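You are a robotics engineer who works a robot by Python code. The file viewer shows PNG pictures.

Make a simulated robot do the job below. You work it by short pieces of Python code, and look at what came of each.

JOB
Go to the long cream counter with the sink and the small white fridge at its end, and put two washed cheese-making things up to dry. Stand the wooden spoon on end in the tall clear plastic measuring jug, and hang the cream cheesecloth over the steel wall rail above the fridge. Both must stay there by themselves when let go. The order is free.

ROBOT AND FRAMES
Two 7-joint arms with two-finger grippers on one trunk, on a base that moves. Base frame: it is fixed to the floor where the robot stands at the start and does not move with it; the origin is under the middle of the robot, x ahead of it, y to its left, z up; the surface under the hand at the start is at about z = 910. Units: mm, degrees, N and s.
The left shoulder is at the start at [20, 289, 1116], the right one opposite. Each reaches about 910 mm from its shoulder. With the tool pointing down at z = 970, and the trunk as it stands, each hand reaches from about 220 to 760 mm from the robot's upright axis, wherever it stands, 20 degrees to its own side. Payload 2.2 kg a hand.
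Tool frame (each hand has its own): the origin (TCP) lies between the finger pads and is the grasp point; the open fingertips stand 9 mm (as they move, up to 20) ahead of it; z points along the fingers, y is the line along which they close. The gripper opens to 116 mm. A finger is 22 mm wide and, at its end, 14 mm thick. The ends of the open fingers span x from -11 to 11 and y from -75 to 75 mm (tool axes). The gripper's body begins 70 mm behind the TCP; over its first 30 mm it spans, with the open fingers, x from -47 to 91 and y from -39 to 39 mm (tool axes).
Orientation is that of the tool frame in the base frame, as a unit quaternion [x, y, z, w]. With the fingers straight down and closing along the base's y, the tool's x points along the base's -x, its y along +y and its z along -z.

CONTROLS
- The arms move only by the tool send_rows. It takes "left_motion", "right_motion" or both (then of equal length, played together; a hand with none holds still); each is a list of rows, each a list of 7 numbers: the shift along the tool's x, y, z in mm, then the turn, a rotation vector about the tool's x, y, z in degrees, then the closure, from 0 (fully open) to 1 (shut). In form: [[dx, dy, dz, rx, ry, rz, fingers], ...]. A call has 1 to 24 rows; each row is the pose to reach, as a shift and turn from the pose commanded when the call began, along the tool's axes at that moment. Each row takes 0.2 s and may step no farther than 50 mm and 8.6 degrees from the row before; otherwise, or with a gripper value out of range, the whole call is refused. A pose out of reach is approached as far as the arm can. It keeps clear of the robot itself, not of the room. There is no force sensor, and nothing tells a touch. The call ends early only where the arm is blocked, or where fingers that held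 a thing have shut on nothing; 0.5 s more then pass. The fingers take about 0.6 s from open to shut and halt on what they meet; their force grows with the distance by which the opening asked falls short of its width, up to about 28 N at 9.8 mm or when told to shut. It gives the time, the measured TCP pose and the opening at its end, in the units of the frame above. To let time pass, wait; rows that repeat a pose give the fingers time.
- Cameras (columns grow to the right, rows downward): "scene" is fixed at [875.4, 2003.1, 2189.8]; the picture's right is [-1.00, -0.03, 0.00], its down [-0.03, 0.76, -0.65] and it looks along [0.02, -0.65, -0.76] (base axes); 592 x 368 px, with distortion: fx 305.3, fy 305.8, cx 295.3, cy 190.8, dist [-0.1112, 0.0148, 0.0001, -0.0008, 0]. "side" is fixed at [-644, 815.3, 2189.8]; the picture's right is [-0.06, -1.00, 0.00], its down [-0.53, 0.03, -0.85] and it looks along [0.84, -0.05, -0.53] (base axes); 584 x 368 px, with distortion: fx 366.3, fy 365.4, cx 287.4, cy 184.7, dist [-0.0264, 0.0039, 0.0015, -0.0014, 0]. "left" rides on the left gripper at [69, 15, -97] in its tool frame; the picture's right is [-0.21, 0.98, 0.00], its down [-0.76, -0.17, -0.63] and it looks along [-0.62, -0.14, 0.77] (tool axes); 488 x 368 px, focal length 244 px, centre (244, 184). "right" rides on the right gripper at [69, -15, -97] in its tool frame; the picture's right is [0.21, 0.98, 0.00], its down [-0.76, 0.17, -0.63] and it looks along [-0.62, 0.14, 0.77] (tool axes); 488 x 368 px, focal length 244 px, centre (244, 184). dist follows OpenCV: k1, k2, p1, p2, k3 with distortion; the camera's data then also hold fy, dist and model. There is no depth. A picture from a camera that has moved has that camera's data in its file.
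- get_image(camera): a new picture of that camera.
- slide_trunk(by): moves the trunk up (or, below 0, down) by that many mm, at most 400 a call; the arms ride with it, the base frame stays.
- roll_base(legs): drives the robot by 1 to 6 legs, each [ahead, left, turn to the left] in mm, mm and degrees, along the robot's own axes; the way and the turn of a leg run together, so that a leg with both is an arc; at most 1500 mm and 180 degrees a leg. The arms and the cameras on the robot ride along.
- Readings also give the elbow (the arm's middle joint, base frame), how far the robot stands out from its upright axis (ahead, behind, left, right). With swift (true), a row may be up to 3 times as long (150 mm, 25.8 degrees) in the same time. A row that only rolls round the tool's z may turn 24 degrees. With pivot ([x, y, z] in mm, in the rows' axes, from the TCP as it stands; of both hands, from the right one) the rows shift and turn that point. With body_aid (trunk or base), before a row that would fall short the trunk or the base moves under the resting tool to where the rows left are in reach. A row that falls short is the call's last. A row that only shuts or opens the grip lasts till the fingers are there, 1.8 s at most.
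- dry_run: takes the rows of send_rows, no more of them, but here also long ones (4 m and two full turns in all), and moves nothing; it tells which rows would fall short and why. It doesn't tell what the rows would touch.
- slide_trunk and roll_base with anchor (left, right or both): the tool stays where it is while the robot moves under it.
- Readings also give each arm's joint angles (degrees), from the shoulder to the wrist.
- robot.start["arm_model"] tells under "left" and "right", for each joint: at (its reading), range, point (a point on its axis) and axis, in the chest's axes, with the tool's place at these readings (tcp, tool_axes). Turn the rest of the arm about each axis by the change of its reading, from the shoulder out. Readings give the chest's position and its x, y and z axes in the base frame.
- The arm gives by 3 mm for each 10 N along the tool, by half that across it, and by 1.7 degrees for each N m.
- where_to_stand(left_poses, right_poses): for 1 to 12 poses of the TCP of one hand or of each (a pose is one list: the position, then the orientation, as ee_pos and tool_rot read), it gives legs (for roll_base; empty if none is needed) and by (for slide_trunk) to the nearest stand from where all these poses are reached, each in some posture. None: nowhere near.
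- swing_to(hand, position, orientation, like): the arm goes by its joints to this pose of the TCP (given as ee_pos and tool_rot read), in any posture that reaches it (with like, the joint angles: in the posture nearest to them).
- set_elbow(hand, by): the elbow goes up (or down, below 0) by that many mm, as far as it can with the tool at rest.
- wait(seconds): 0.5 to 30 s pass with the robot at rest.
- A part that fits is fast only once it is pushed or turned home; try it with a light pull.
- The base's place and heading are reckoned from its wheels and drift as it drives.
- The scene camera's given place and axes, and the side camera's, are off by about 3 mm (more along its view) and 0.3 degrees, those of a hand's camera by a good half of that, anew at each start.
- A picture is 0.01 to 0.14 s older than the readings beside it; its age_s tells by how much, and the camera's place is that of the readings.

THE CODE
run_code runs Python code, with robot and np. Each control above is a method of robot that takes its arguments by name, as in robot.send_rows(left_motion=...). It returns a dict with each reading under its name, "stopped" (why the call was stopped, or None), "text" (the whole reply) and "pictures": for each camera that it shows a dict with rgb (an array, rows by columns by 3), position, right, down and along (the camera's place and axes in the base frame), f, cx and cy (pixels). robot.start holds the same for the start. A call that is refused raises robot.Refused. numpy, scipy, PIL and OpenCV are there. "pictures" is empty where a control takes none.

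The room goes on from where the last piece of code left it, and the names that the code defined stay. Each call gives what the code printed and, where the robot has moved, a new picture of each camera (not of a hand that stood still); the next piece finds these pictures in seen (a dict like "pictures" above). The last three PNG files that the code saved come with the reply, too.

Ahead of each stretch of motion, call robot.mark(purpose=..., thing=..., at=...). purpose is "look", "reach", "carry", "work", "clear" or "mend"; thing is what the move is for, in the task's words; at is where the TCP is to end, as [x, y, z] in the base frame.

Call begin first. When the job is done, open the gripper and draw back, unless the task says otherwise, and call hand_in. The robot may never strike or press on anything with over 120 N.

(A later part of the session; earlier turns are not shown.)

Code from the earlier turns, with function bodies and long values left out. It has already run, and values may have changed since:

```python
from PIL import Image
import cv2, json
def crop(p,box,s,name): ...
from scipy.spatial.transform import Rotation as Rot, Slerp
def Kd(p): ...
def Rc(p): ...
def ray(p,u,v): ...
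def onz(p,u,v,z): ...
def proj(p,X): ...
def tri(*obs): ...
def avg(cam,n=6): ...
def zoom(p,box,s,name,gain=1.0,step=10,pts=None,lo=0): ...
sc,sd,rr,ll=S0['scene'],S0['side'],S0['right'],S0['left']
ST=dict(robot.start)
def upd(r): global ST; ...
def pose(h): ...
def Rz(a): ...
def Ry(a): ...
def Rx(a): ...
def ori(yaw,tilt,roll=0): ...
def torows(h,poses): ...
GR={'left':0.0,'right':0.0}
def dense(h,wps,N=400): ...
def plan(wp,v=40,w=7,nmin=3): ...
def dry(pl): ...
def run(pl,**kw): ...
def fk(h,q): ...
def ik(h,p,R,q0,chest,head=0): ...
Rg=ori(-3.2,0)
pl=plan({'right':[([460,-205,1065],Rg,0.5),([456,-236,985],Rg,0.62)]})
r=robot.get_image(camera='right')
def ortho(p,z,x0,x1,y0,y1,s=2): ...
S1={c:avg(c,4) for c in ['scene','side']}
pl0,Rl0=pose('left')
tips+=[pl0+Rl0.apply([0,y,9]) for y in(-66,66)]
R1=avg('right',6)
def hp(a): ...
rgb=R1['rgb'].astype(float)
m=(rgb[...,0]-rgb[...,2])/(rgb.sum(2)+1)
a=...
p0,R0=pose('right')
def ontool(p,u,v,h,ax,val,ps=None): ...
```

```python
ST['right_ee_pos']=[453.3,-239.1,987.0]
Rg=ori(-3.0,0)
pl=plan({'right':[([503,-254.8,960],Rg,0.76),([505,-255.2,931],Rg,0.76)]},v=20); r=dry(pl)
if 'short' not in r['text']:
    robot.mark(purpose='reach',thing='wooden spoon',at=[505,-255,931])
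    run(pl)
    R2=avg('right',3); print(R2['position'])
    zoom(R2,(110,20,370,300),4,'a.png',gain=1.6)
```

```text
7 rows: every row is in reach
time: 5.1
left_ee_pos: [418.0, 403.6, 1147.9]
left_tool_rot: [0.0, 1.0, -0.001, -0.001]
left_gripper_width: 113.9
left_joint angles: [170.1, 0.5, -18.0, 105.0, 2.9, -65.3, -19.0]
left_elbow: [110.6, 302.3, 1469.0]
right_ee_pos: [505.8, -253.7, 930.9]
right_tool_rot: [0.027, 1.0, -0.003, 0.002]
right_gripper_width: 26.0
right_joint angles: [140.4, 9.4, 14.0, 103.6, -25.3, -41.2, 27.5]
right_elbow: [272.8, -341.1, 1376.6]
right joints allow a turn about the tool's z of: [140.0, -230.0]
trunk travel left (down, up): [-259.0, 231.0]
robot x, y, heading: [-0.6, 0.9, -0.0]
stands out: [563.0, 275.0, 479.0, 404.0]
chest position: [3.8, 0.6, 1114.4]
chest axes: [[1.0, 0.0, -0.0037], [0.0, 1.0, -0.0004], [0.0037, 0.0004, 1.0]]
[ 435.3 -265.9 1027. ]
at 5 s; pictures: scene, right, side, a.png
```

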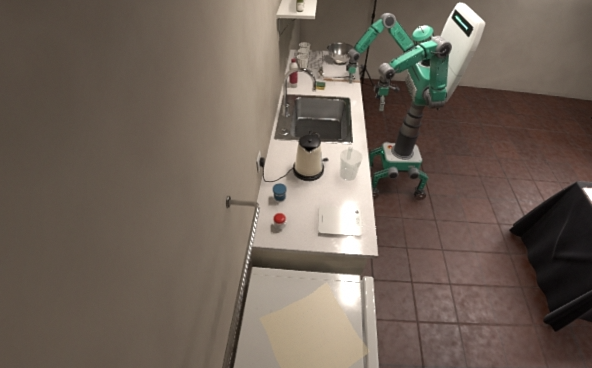

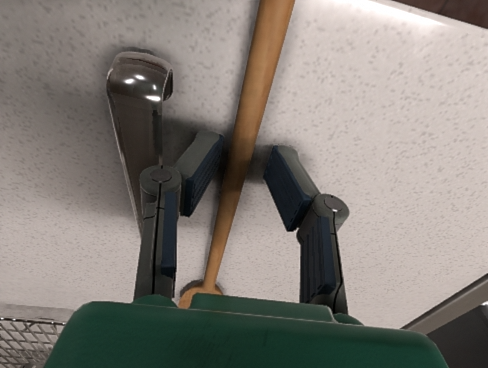

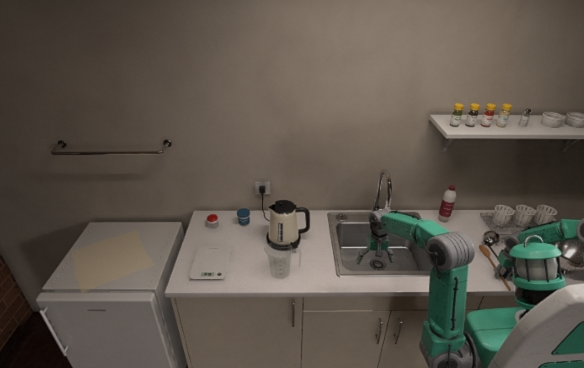

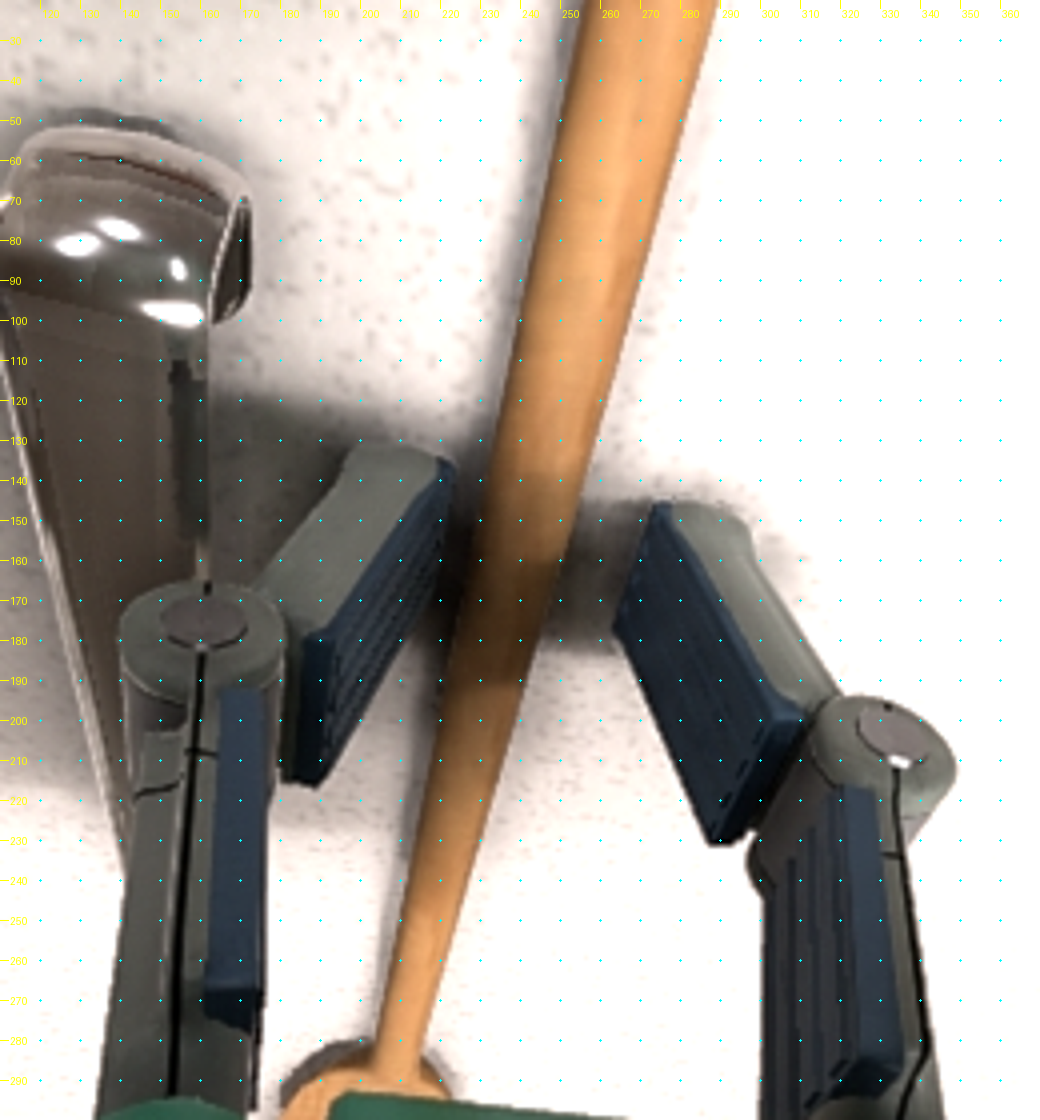

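```python
def campose(p,h):
    R=Rot.from_quat(ST[h+'_tool_rot']); return p['position']-R.apply([69,15 if h=='left' else -15,-97]),R
ps=campose(R2,'right'); print(ps[0])
print('tip',ontool(R2,273.3,146,'right',0,11,ps),ontool(R2,263,177,'right',0,-11,ps),ontool(R2,224,136,'right',0,11,ps))
for z in (906,908,910,912):
    out=[]
    for box in [(440,480,-235,-190),(445,520,-190,-130),(440,520,-390,-340)]:
        A=hp(ortho(R1,z,box[0]-6,box[1]+6,box[2]-6,box[3]+6,4)); B=hp(ortho(R2,z,*box,4))
        m=cv2.matchTemplate(A,B,cv2.TM_CCOEFF_NORMED); i=np.unravel_index(m.argmax(),m.shape); out.append((round(float(m.max()),2),float(24-i[0])/4,float(24-i[1])/4))
    print(z,out)
# posture check for the jug
q=np.array(ST['right_joint angles'])
for by in (780,880):
  for tz in (0,200):
    for yaw in (35,55,75):
        ch=np.array([110,by,1114+tz]); Rj=ori(yaw,80,180)
        Rs=Slerp([0,1],Rot.concatenate([Rg,Rj])); a=np.array([505+110,by-255,1100+tz]); b=np.array([625,800,1320]); qq=q.copy(); mx=-200
        for t in np.linspace(0,1,12):
            qq,e=ik('right',a+(b-a)*t,Rs(t),qq,ch,-3.3); mx=max(mx,qq[5])
        q2,e2=ik('right',b-[0,0,190],Rj,qq,ch,-3.3)
        print(by,tz,yaw,round(np.degrees((Rg.inv()*Rj).magnitude())),qq.round(),round(e,1),q2.round(),round(e2,1),round(mx))
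```

```text
[ 505.38 -255.24  930.2 ]
tip [11.   13.15  9.81] [-11.    14.    12.49] [ 11.   -11.88  10.19]
906 [(0.71, -0.25, -0.75), (0.08, -0.25, -1.5), (0.12, -0.75, 1.5)]
908 [(0.61, -0.5, -0.25), (0.08, -0.75, -1.0), (0.12, -1.0, 1.25)]
910 [(0.58, -1.0, 0.25), (0.08, -1.0, -0.25), (0.11, -1.5, 0.75)]
912 [(0.51, -1.5, 0.75), (0.08, -1.5, 0.5), (0.09, -1.75, 0.5)]
780 0 35 151 [150.  18.  62. 107.  49.  28. 102.] 0.0 [125.  19.  63. 121.  14.  50. 116.] 0.0 28
780 0 55 136 [160.  11.  39. 103. 102. -17.  52.] 0.1 [150.  -4.  26. 116. 135. -46.  17.] 0.0 -17
780 0 75 122 [150.  15.  43.  91.  61. -35.  80.] 0.0 [125.  24.  52. 104.  74. -21.  41.] 0.0 -35
780 200 35 151 [108.  24.  79. 121.  17.  55.  97.] 0.0 [ 85.  21.  70. 116. -13.  58. 104.] 0.0 55
780 200 55 136 [ 99.  32.  87. 116.  26.  27.  74.] 0.0 [ 68.  31.  92. 111.  -1.  23.  72.] 0.0 27
780 200 75 122 [118.  27.  61. 105.  62. -15.  46.] 0.0 [ 88.  28.  69. 100.  59. -13.  24.] 0.0 -15
880 0 35 151 [154.  31.  55. 114.  48.  21.  96.] 0.0 [124.  37.  62. 128.  10.  42. 110.] 0.0 21
880 0 55 136 [156.  30.  43. 107.  63. -12.  77.] 0.0 [149.  15.  22. 120. 119. -41.  15.] 0.0 -12
880 0 75 122 [154.  23.  33.  94.  56. -44.  81.] 0.0 [134.  31.  39. 107.  64. -33.  49.] 0.0 -44
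880 200 35 151 [109.  41.  77. 128.  16.  46.  93.] 0.0 [ 82.  39.  72. 123. -18.  48. 101.] 0.0 46
880 200 55 136 [103.  47.  81. 120.  34.  16.  67.] 0.0 [ 65.  45.  95. 115.   8.  13.  62.] 0.0 16
880 200 75 122 [130.  34.  43. 108.  58. -29.  51.] 0.0 [102.  35.  48. 103.  61. -29.  26.] 0.0 -29
at 5 s; pictures: none, as the robot has not moved
```

```python
def camT(h):
    s=1 if h=='left' else -1
    c=np.array([69,15*s,-97.]); al=np.array([-0.6168,-0.1363*s,0.7752]); ri=np.array([-0.2156*s,0.9765,0]); return c,np.array([ri,np.cross(al,ri),al])
def toolpt(h,u,v,ax,val):
    c,M=camT(h); r=M.T@np.array([(u-244)/244.3,(v-184)/244.3,1]); return c+r*(val-c[ax])/r[ax]
for wd,k,t in [(114.2,[(65,188),(407,240)],[(111,124.5),(371,173)]),(42.8,[(146.5,175.3),(345,207.5)],[(207,132),(289.5,148.5)]),(26,[(160.3,175.5),(333,202.5)],[(224,136),(273.3,146)])]:
    print(wd,'knuckle',[toolpt('right',*a,0,13) for a in k],'tip',[toolpt('right',*a,0,10) for a in t])
print('grey tip',toolpt('right',207,131,0,11),toolpt('right',285,145.5,0,11))
print('pad base',toolpt('right',311,199,0,10),toolpt('right',287,231,0,-10))
```

```text
114.2 knuckle [array([ 13.  , -56.01, -42.59]), array([ 13.  ,  56.56, -42.39])] tip [array([ 10.  , -61.79,   2.7 ]), array([10.  , 64.78,  3.75])]
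42.8 knuckle [array([ 13.  , -36.49, -30.91]), array([ 13.  ,  36.86, -30.37])] tip [array([ 10.  , -20.7 ,  12.91]), array([10.  , 22.16, 12.62])]
26 knuckle [array([ 13. , -32.2, -29.8]), array([ 13.  ,  32.46, -28.61])] tip [array([ 10.  , -12.14,  12.24]), array([10.  , 13.36, 11.91])]
grey tip [ 11.   -20.72  12.04] [11.   19.43 12.98]
pad base [ 10.    25.47 -25.08] [-10.    22.11 -25.72]
at 5 s; pictures: none, as the robot has not moved
```

```python
robot.mark(purpose='reach',thing='wooden spoon',at=[505,-256,925])
r=upd(robot.send_rows(right_motion=[[0,-1,4,0,0,0,0.76],[0,-1.3,6,0,0,0,0.76],[0,-1.3,6,0,0,0,1.0],[0,-1.3,6,0,0,0,1.0]])); GR['right']=1.0
print(r['text'])
R3=avg('right',3); print(campose(R3,'right')[0])
zoom(R3,(110,20,370,300),4,'a.png',gain=1.6)
```

```text
time: 6.9
left_ee_pos: [417.3, 404.1, 1147.9]
left_tool_rot: [0.0, 1.0, -0.001, -0.001]
left_gripper_width: 113.9
left_joint angles: [169.9, 0.6, -18.0, 104.9, 2.9, -65.4, -19.0]
left_elbow: [113.4, 300.9, 1470.6]
right_ee_pos: [505.3, -254.7, 928.4]
right_tool_rot: [0.025, 1.0, 0.0, 0.002]
right_gripper_width: 0.2
right_joint angles: [140.0, 9.7, 13.9, 103.4, -25.2, -41.1, 27.1]
right_elbow: [274.6, -339.5, 1370.7]
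right joints allow a turn about the tool's z of: [140.0, -230.0]
trunk travel left (down, up): [-259.0, 231.0]
robot x, y, heading: [-0.6, 0.8, -0.0]
stands out: [562.0, 275.0, 480.0, 405.0]
chest position: [2.9, -0.2, 1114.9]
chest axes: [[1.0, 0.0, -0.0025], [0.0, 1.0, -0.0009], [0.0025, 0.0009, 1.0]]
[ 503.55 -254.48  926.88]
at 7 s; pictures: scene, right, side, a.png
```

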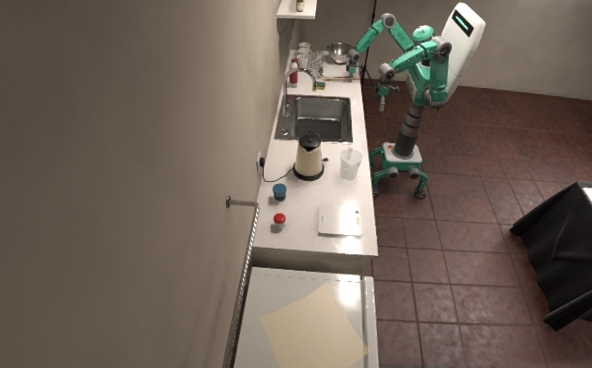

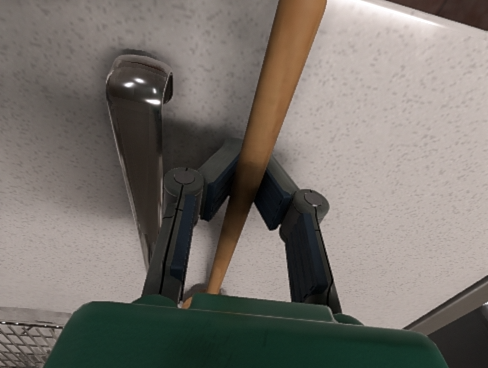

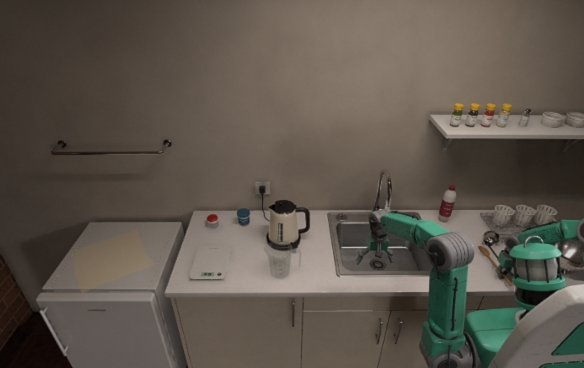

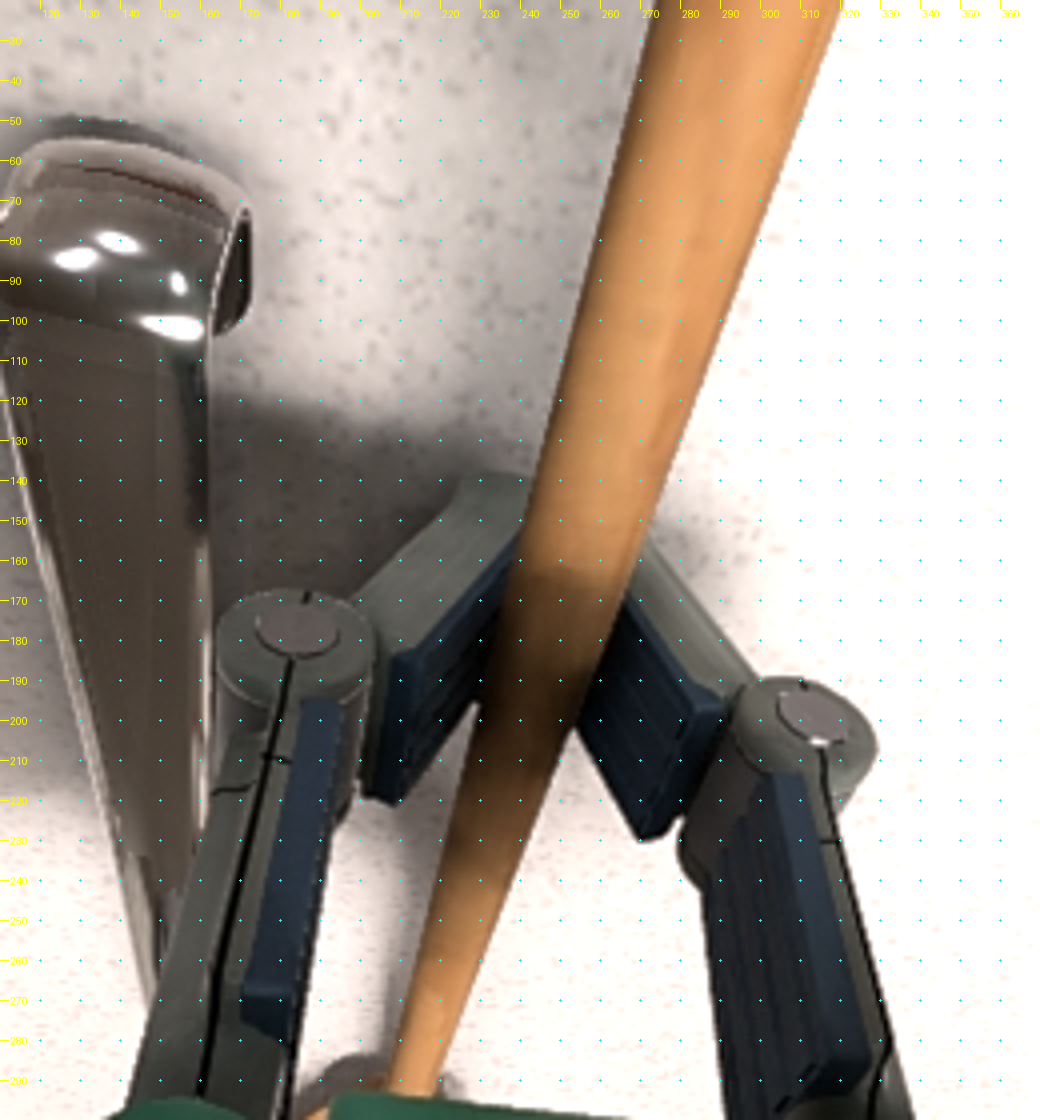

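```python
def handle_axis(p,rows,h='right',rad=lambda x:6.1+0.006*x):
    rgb=p['rgb'].astype(float); m=(rgb[...,0]-rgb[...,2])/(rgb.sum(2)+1); c,M=camT(h); out=[]
    for v in rows:
        us=np.where(m[v,150:380]>0.14)[0]+150
        if len(us)<3: continue
        rs=[M.T@np.array([(u-244)/244.3,(v+.5-184)/244.3,1]) for u in (us[0],us[-1]+1)]
        a=[np.arctan2(r[1],r[2]) for r in rs]; half=(a[1]-a[0])/2; mid=(a[0]+a[1])/2
        rm=(rs[0]+rs[1])/2; x=0
        for _ in range(3):
            d=rad(x)/np.sin(half); X=c+rm*d/np.hypot(rm[1],rm[2]); x=X[0]
        print(v,us[0],us[-1]+1,X, 'on y=0:',c+rm*(0-c[1])/rm[1])
handle_axis(R2,(5,40,80,120,220,250,275)); print(); handle_axis(R3,(25,40,80,120,220,250,275))
S2={c:avg(c,4) for c in ['scene','side']}
zoom(S2['scene'],(310,45,380,100),14,'b.png')
```

```text
5 259 294 [65.72 -1.51 18.77] on y=0: [65.35  0.   31.75]
40 252 284 [53.71 -1.43 19.06] on y=0: [52.11  0.   31.26]
80 171 273 [ 58.82 -15.72 -63.36] on y=0: [ 279.86    0.   -793.93]
120 236 261 [16.93 -1.13 20.56] on y=0: [12.7   0.   30.12]
220 157 233 [ 36.03 -16.48 -67.96] on y=0: [ 404.29    0.   -392.25]
250 154 338 [ 52.14 -11.1  -84.61] on y=0: [  4.1    0.   -49.32]
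275 153 341 [ 50.37 -10.62 -85.82] on y=0: [  5.15  -0.   -58.69]

25 273 319 [ 63.25   1.98 -11.62] on y=0: [ 63.92   0.   -21.59]
40 269 313 [ 59.2    1.95 -11.02] on y=0: [ 60.33  -0.   -20.92]
80 171 299 [ 61.08 -14.23 -69.85] on y=0: [-85.5    0.   432.92]
120 249 284 [ 32.23   1.79 -10.7 ] on y=0: [ 36.16   0.   -19.91]
220 174 245 [ 34.46 -13.94 -66.08] on y=0: [-419.03    0.    339.99]
250 217 325 [ 42.28  -5.31 -76.83] on y=0: [ 27.63   0.   -65.77]
275 210 332 [ 42.07  -5.57 -80.45] on y=0: [ 26.15   0.   -70.67]
at 7 s; pictures: b.png
```

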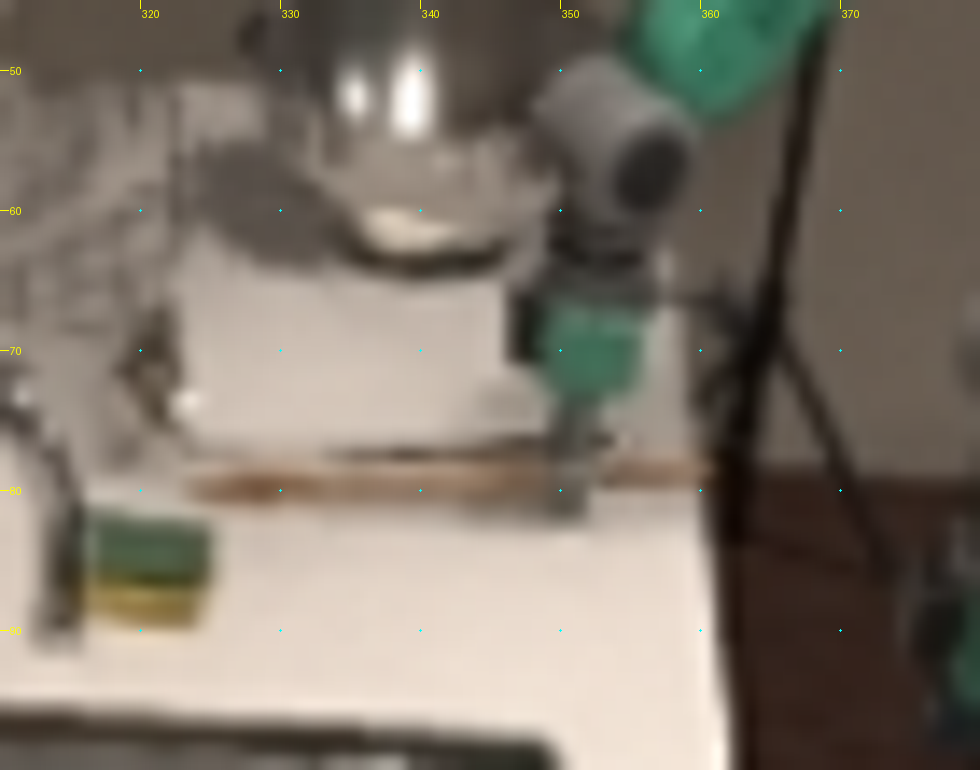

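```python
robot.mark(purpose='carry',thing='wooden spoon',at=[485,-254,955])
r=upd(robot.send_rows(right_motion=[[0,0,-5,0,0,0,1],[4,0.3,-14,0,0,0,1],[11,0.7,-23,0,0,0,1],[17,1,-28,0,0,0,1],[20,1,-30,0,0,0,1]]))
print(r['text'])
R4=avg('right',3); print(campose(R4,'right')[0])
handle_axis(R4,(25,40,60,120))
zoom(R4,(110,0,370,320),4,'a.png',gain=1.6)
S3={c:avg(c,4) for c in ['scene','side']}
zoom(S3['scene'],(310,45,380,100),14,'b.png')
```

```text
time: 8.3
left_ee_pos: [417.9, 403.6, 1148.0]
left_tool_rot: [0.0, 1.0, -0.001, -0.001]
left_gripper_width: 113.9
left_joint angles: [170.0, 0.5, -18.0, 105.0, 2.9, -65.4, -19.0]
left_elbow: [112.6, 300.5, 1468.2]
right_ee_pos: [485.6, -252.8, 954.6]
right_tool_rot: [0.025, 1.0, 0.0, 0.001]
right_gripper_width: 0.2
right_joint angles: [145.1, 10.0, 14.1, 107.3, -24.3, -42.4, 27.6]
right_elbow: [251.1, -343.2, 1392.9]
right joints allow a turn about the tool's z of: [140.0, -230.0]
trunk travel left (down, up): [-259.0, 231.0]
robot x, y, heading: [-0.6, 0.9, -0.0]
stands out: [543.0, 275.0, 479.0, 407.0]
chest position: [3.9, 0.3, 1114.5]
chest axes: [[1.0, 0.0, -0.0035], [0.0, 1.0, -0.0004], [0.0035, 0.0004, 1.0]]
[ 485.36 -252.87  954.14]
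25 278 356 [ 66.34  -1.11 -45.51] on y=0: [ 66.13   0.   -41.39]
40 274 380 [ 65.78  -2.95 -59.66] on y=0: [ 64.99  -0.   -50.52]
60 268 317 [ 56.07   1.6  -23.03] on y=0: [ 57.32   0.   -30.17]
120 150 290 [ 58.39 -15.07 -74.4 ] on y=0: [ 2222.33     0.   -4681.6 ]
at 8 s; pictures: scene, right, side, a.png, b.png
```

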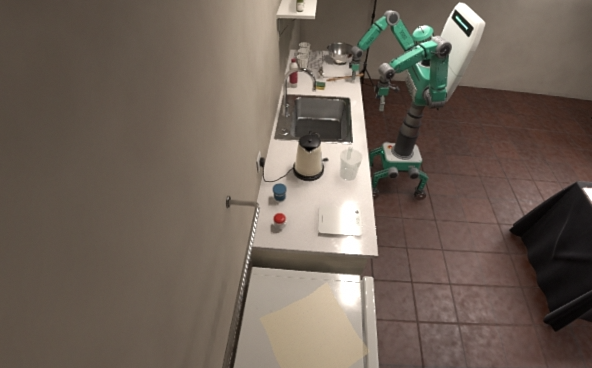

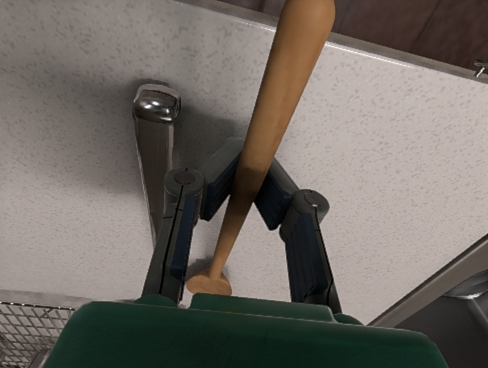

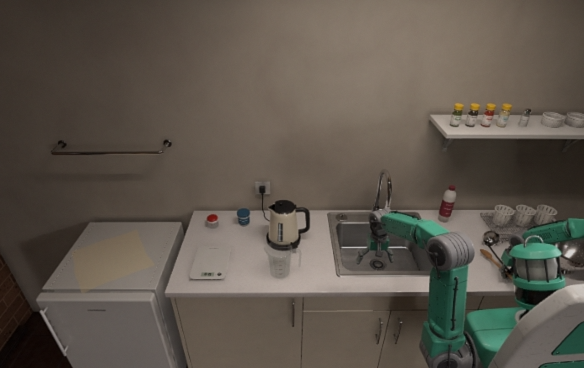

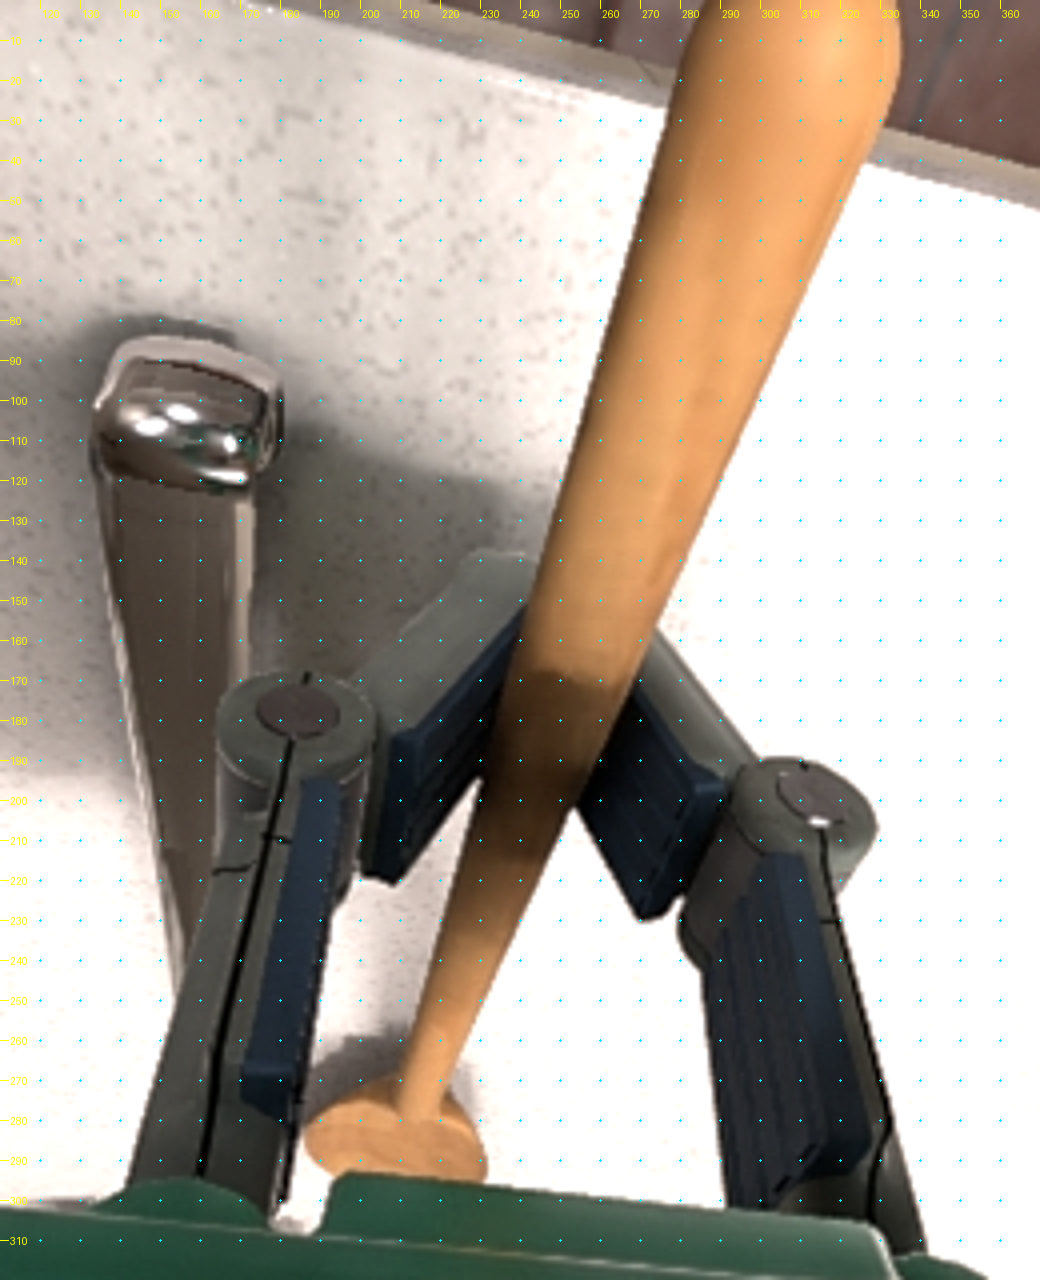

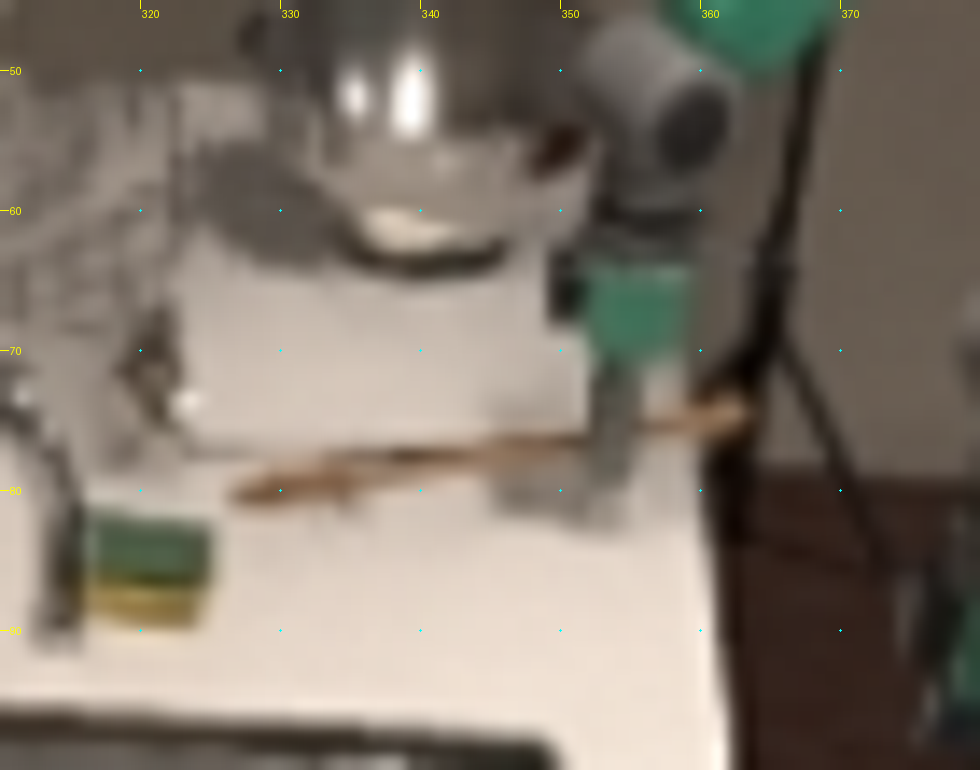

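```python
print('tip',tri((S3['scene'],326.3,80.5),(R4,205,300))[0], onz(S3['scene'],326.3,80.5,914))
o,rr_=ray(S3['scene'],363.8,74); print('end',o+rr_*(-248-o[1])/rr_[1])
for al in (30,35,40,45):
    Rp=ori(-3,al); Pp=np.array([417,-249.5,915])-Rp.apply([0,0,11])
    pl=plan({'right':[([445,-250.5,930],Rg,1),(Pp,Rp,1)]},v=20); print(al,end=' '); dry(pl)
    q=np.array(ST['right_joint angles'])
    for p,R,g in pl['right']: q,e=ik('right',p,R,q,np.array(ST['chest position']))
    print(q.round(),round(e,1))
```

```text
tip [ 699.5 -262.1  917.3] [ 698.86 -267.09  914.  ]
end [ 407.61 -248.    991.91]
30 9 rows: every row is in reach
[155. -17.   2. 141. -20.  19.  38.] 0.0
35 10 rows: every row is in reach
[154. -22.   1. 144. -17.  27.  38.] 0.4
40 10 rows: right hand would fall short: row 10 (row 10: joint 4 at its end (1 is at the shoulder); short by 5.0 mm and 4.0 degrees; the last pose is in reach with the trunk moved by 100.0 mm; with body_aid the robot looks for a place from which the rows are in reach)
[153. -23.   2. 144. -10.  30.  33.] 10.6
45 11 rows: right hand would fall short: row 10, 11 (row 10: joint 4 at its end (1 is at the shoulder); short by 7.0 mm and 6.0 degrees; the last pose is in reach with the trunk moved by 100.0 mm; with body_aid the robot looks for a place from which the rows are in reach)
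[151. -23.   4. 144.  -2.  34.  26.] 20.2
at 8 s; pictures: scene, side
```

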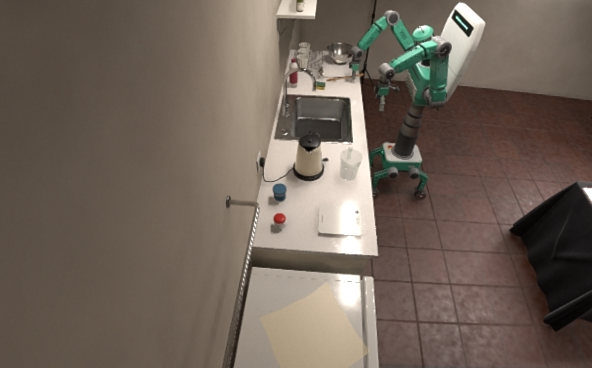

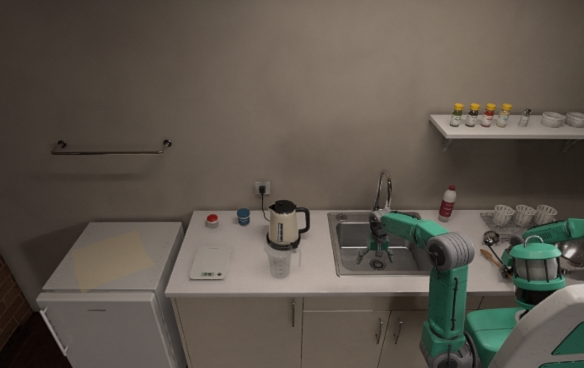

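```python
robot.mark(purpose='mend',thing='wooden spoon',at=[438,-250,929])
r=upd(robot.roll_base(legs=[[-48,3,0]])); print(r['text'])
R5=avg('right',3); print(campose(R5,'right')[0])
zoom(R5,(0,0,488,368),3,'a.png',gain=1.4,step=20)
```

```text
time: 9.8
left_ee_pos: [370.5, 408.2, 1146.1]
left_tool_rot: [0.0, 1.0, -0.001, -0.001]
left_gripper_width: 113.9
left_joint angles: [170.0, 0.5, -18.0, 104.9, 2.9, -65.3, -19.0]
left_elbow: [66.1, 307.4, 1466.7]
right_ee_pos: [437.1, -249.5, 955.1]
right_tool_rot: [0.025, 1.0, 0.0, -0.001]
right_gripper_width: 0.2
right_joint angles: [145.1, 10.0, 14.1, 107.2, -24.4, -42.4, 27.6]
right_elbow: [204.5, -341.5, 1393.9]
trunk travel left (down, up): [-259.0, 231.0]
robot x, y, heading: [-48.6, 1.4, -0.0]
stands out: [544.0, 298.0, 479.0, 407.0]
chest position: [-44.7, 2.9, 1113.3]
chest axes: [[1.0, 0.0003, -0.0041], [-0.0003, 1.0, -0.0005], [0.0041, 0.0005, 1.0]]
[ 436.17 -249.06  954.56]
at 10 s; pictures: scene, right, left, side, a.png
```

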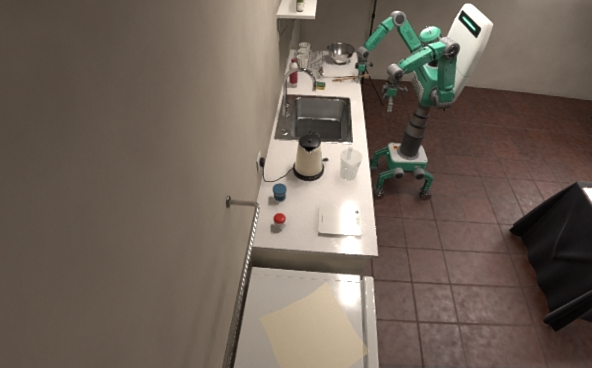

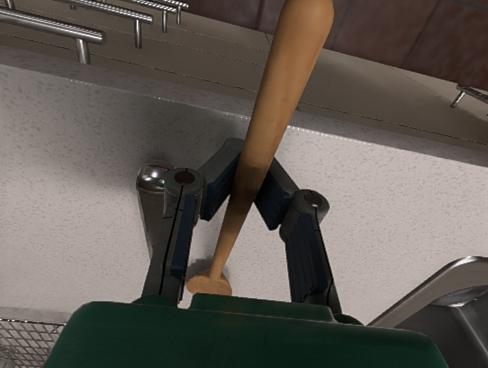

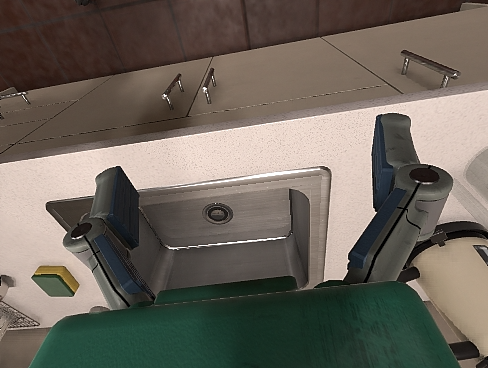

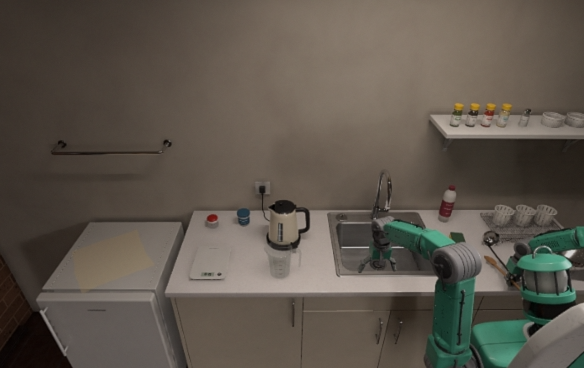

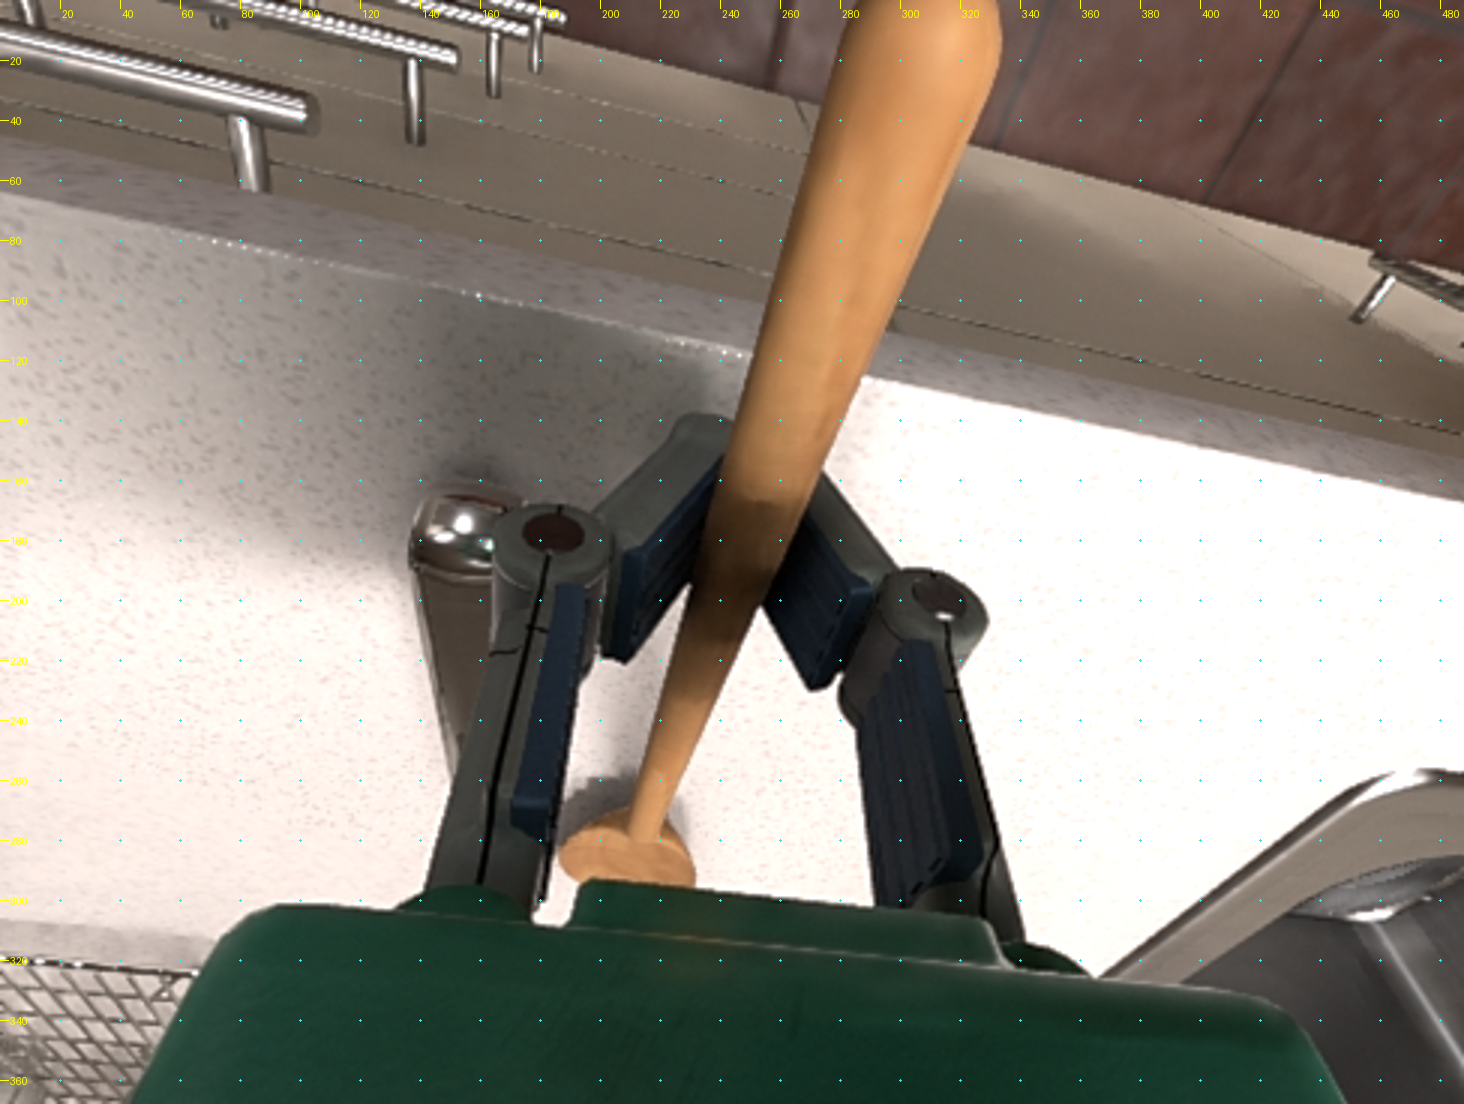

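```python
print('edge',onz(R5,240,118,908),onz(R5,290,126,908))
r=upd(robot.send_rows(right_motion=[[0,0,8,0,0,0,1],[0,0,18,0,0,0,1],[0,0,24,0,0,0,1],[0,0,26,0,0,0,0.94],[0,0,26,0,0,0,0.88],[0,0,26,0,0,0,0.84],[0,0,26,0,0,0,0.76],[0,0,26,0,0,0,0.68]])); GR['right']=0.68
print(r['text'])
R6=avg('right',3); print(campose(R6,'right')[0])
zoom(R6,(0,0,488,368),3,'a.png',gain=1.4,step=20)
for al in (40,45,50):
    Rp=ori(-3,al); Pp=np.array([412,-248.5,914.5])-Rp.apply([0,0,11])
    pl=plan({'right':[(Pp,Rp,.68)]},v=20); print(al,end=' '); dry(pl)
```

```text
edge [ 430.13 -252.44  908.  ] [ 430.2  -220.28  908.  ]
time: 12.1
left_ee_pos: [369.7, 407.4, 1147.6]
left_tool_rot: [0.0, 1.0, -0.001, -0.001]
left_gripper_width: 113.9
left_joint angles: [170.0, 0.6, -18.0, 104.9, 2.9, -65.4, -19.0]
left_elbow: [66.1, 307.4, 1466.7]
right_ee_pos: [439.0, -248.2, 931.9]
right_tool_rot: [0.025, 1.0, 0.0, -0.001]
right_gripper_width: 35.0
right_joint angles: [142.3, 9.1, 13.4, 107.5, -24.8, -39.1, 27.9]
right_elbow: [218.0, -337.6, 1381.4]
right joints allow a turn about the tool's z of: [140.0, -230.0]
trunk travel left (down, up): [-259.0, 231.0]
robot x, y, heading: [-48.6, 1.4, -0.0]
stands out: [545.0, 298.0, 480.0, 401.0]
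chest position: [-44.9, 4.8, 1114.2]
chest axes: [[1.0, 0.0002, -0.0031], [-0.0002, 1.0, -0.0006], [0.0031, 0.0006, 1.0]]
[ 437.87 -249.26  929.36]
40 8 rows: every row is in reach
45 9 rows: every row is in reach
50 10 rows: every row is in reach
at 12 s; pictures: scene, right, side, a.png
```

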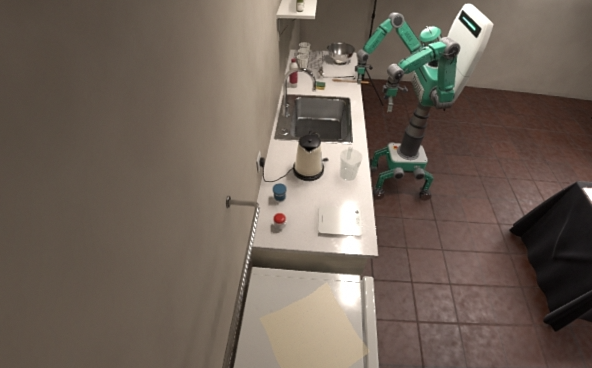

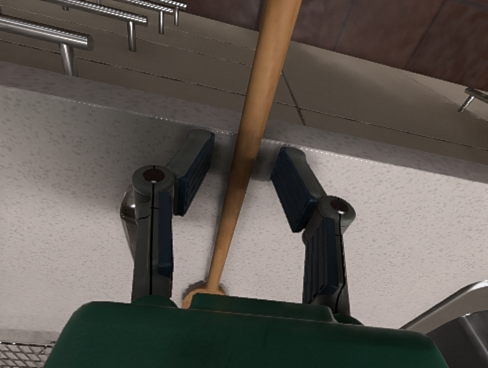

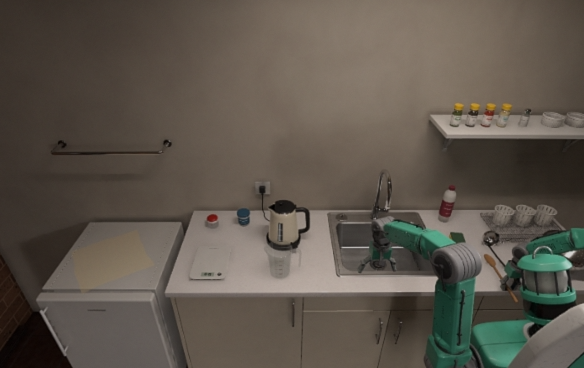

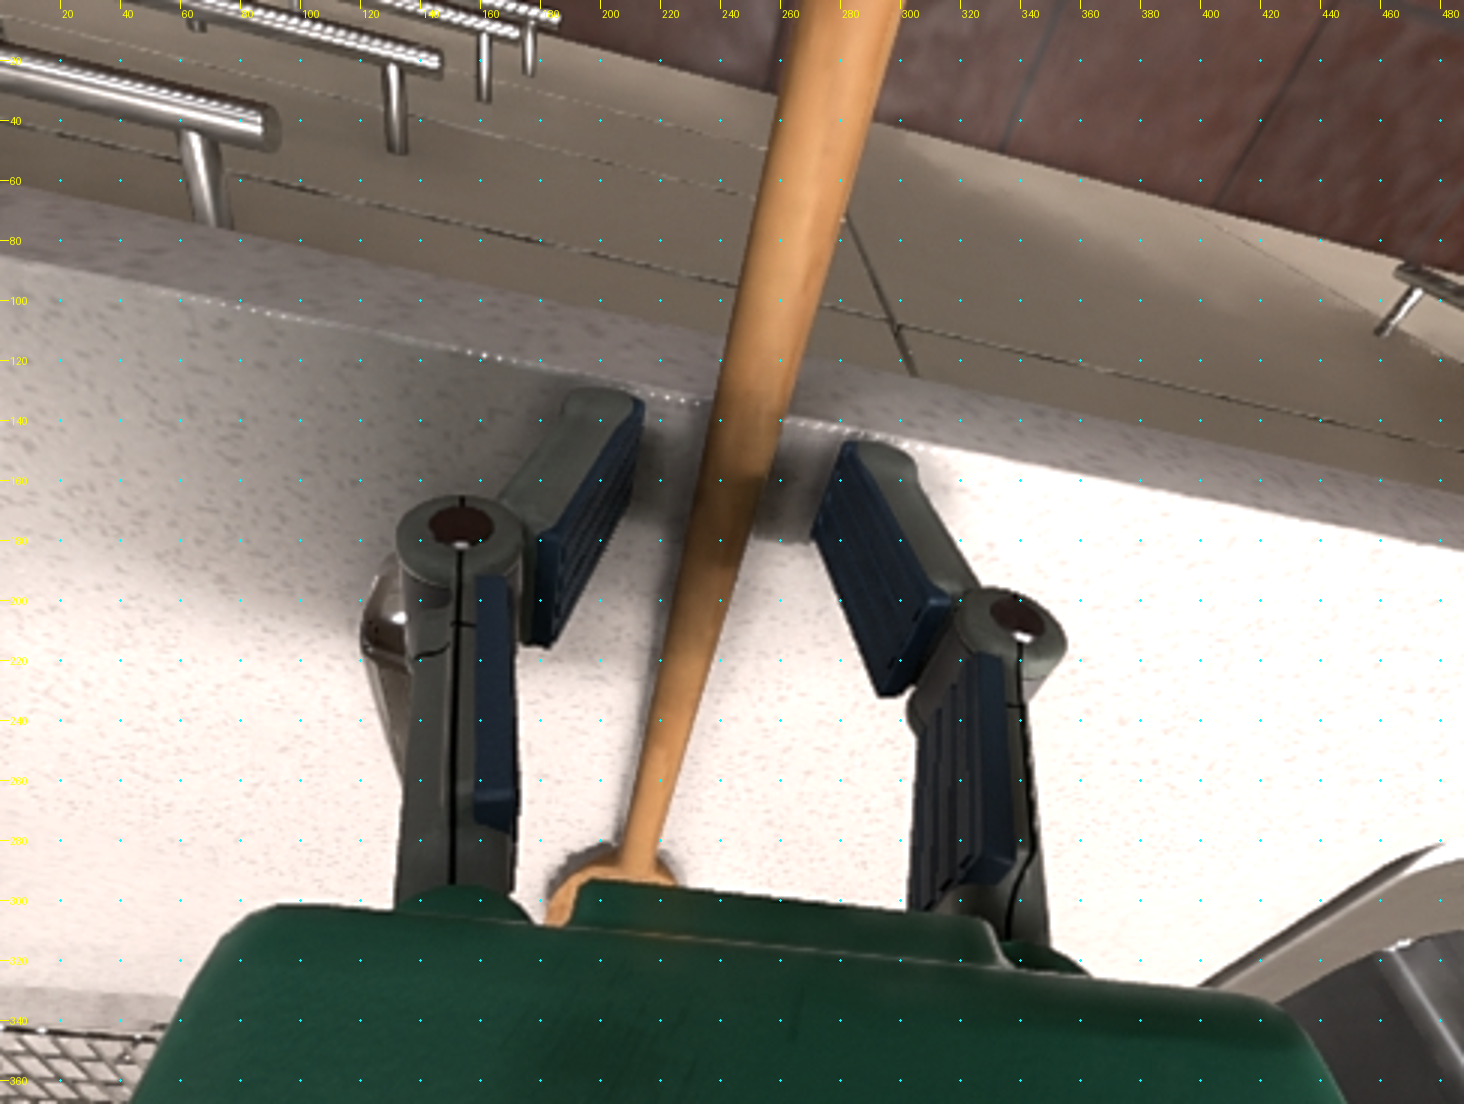

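```python
print(onz(R6,282,5,914),onz(R6,249,137,914),onz(R6,212.5,285,914))
ST['right_ee_pos']=campose(R6,'right')[0]
PIN=np.array([0,0,11.])
def at(pt,R,g): return (np.array(pt,float)-R.apply(PIN),R,g)
Rp=ori(-3,48)
pl=plan({'right':[at([421,-249,919],ori(-3,20),.68),at([411,-248.5,914.3],Rp,.72)]},v=20); r=dry(pl)
if 'short' not in r['text']:
    robot.mark(purpose='mend',thing='wooden spoon',at=[403,-248,922])
    run(pl)
    R7=avg('right',3); print(campose(R7,'right')[0])
    zoom(R7,(130,80,370,330),5,'a.png',gain=1.4,step=10)
```

```text
[ 371.85 -246.06  914.  ] [ 427.78 -248.45  914.  ] [ 578.92 -254.49  914.  ]
9 rows: every row is in reach
time: 15.6
left_ee_pos: [369.9, 407.8, 1147.5]
left_tool_rot: [0.0, 1.0, -0.001, -0.001]
left_gripper_width: 113.9
left_joint angles: [170.0, 0.6, -18.0, 104.9, 2.9, -65.4, -19.0]
left_elbow: [68.5, 305.1, 1468.4]
right_ee_pos: [402.4, -247.3, 919.9]
right_tool_rot: [0.026, 0.913, -0.01, 0.407]
right_gripper_width: 32.3
right_joint angles: [145.8, -10.0, 5.5, 143.0, 8.9, 45.3, 6.8]
right_elbow: [197.1, -220.1, 1393.6]
right joints allow a turn about the tool's z of: [300.0, -20.0]
trunk travel left (down, up): [-259.0, 231.0]
robot x, y, heading: [-48.6, 1.4, -0.0]
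stands out: [476.0, 298.0, 480.0, 354.0]
chest position: [-44.9, 5.1, 1114.1]
chest axes: [[1.0, 0.0003, -0.0031], [-0.0003, 1.0, -0.0009], [0.0031, 0.0009, 1.0]]
[ 401.42 -248.46  921.11]
at 16 s; pictures: scene, right, side, a.png
```

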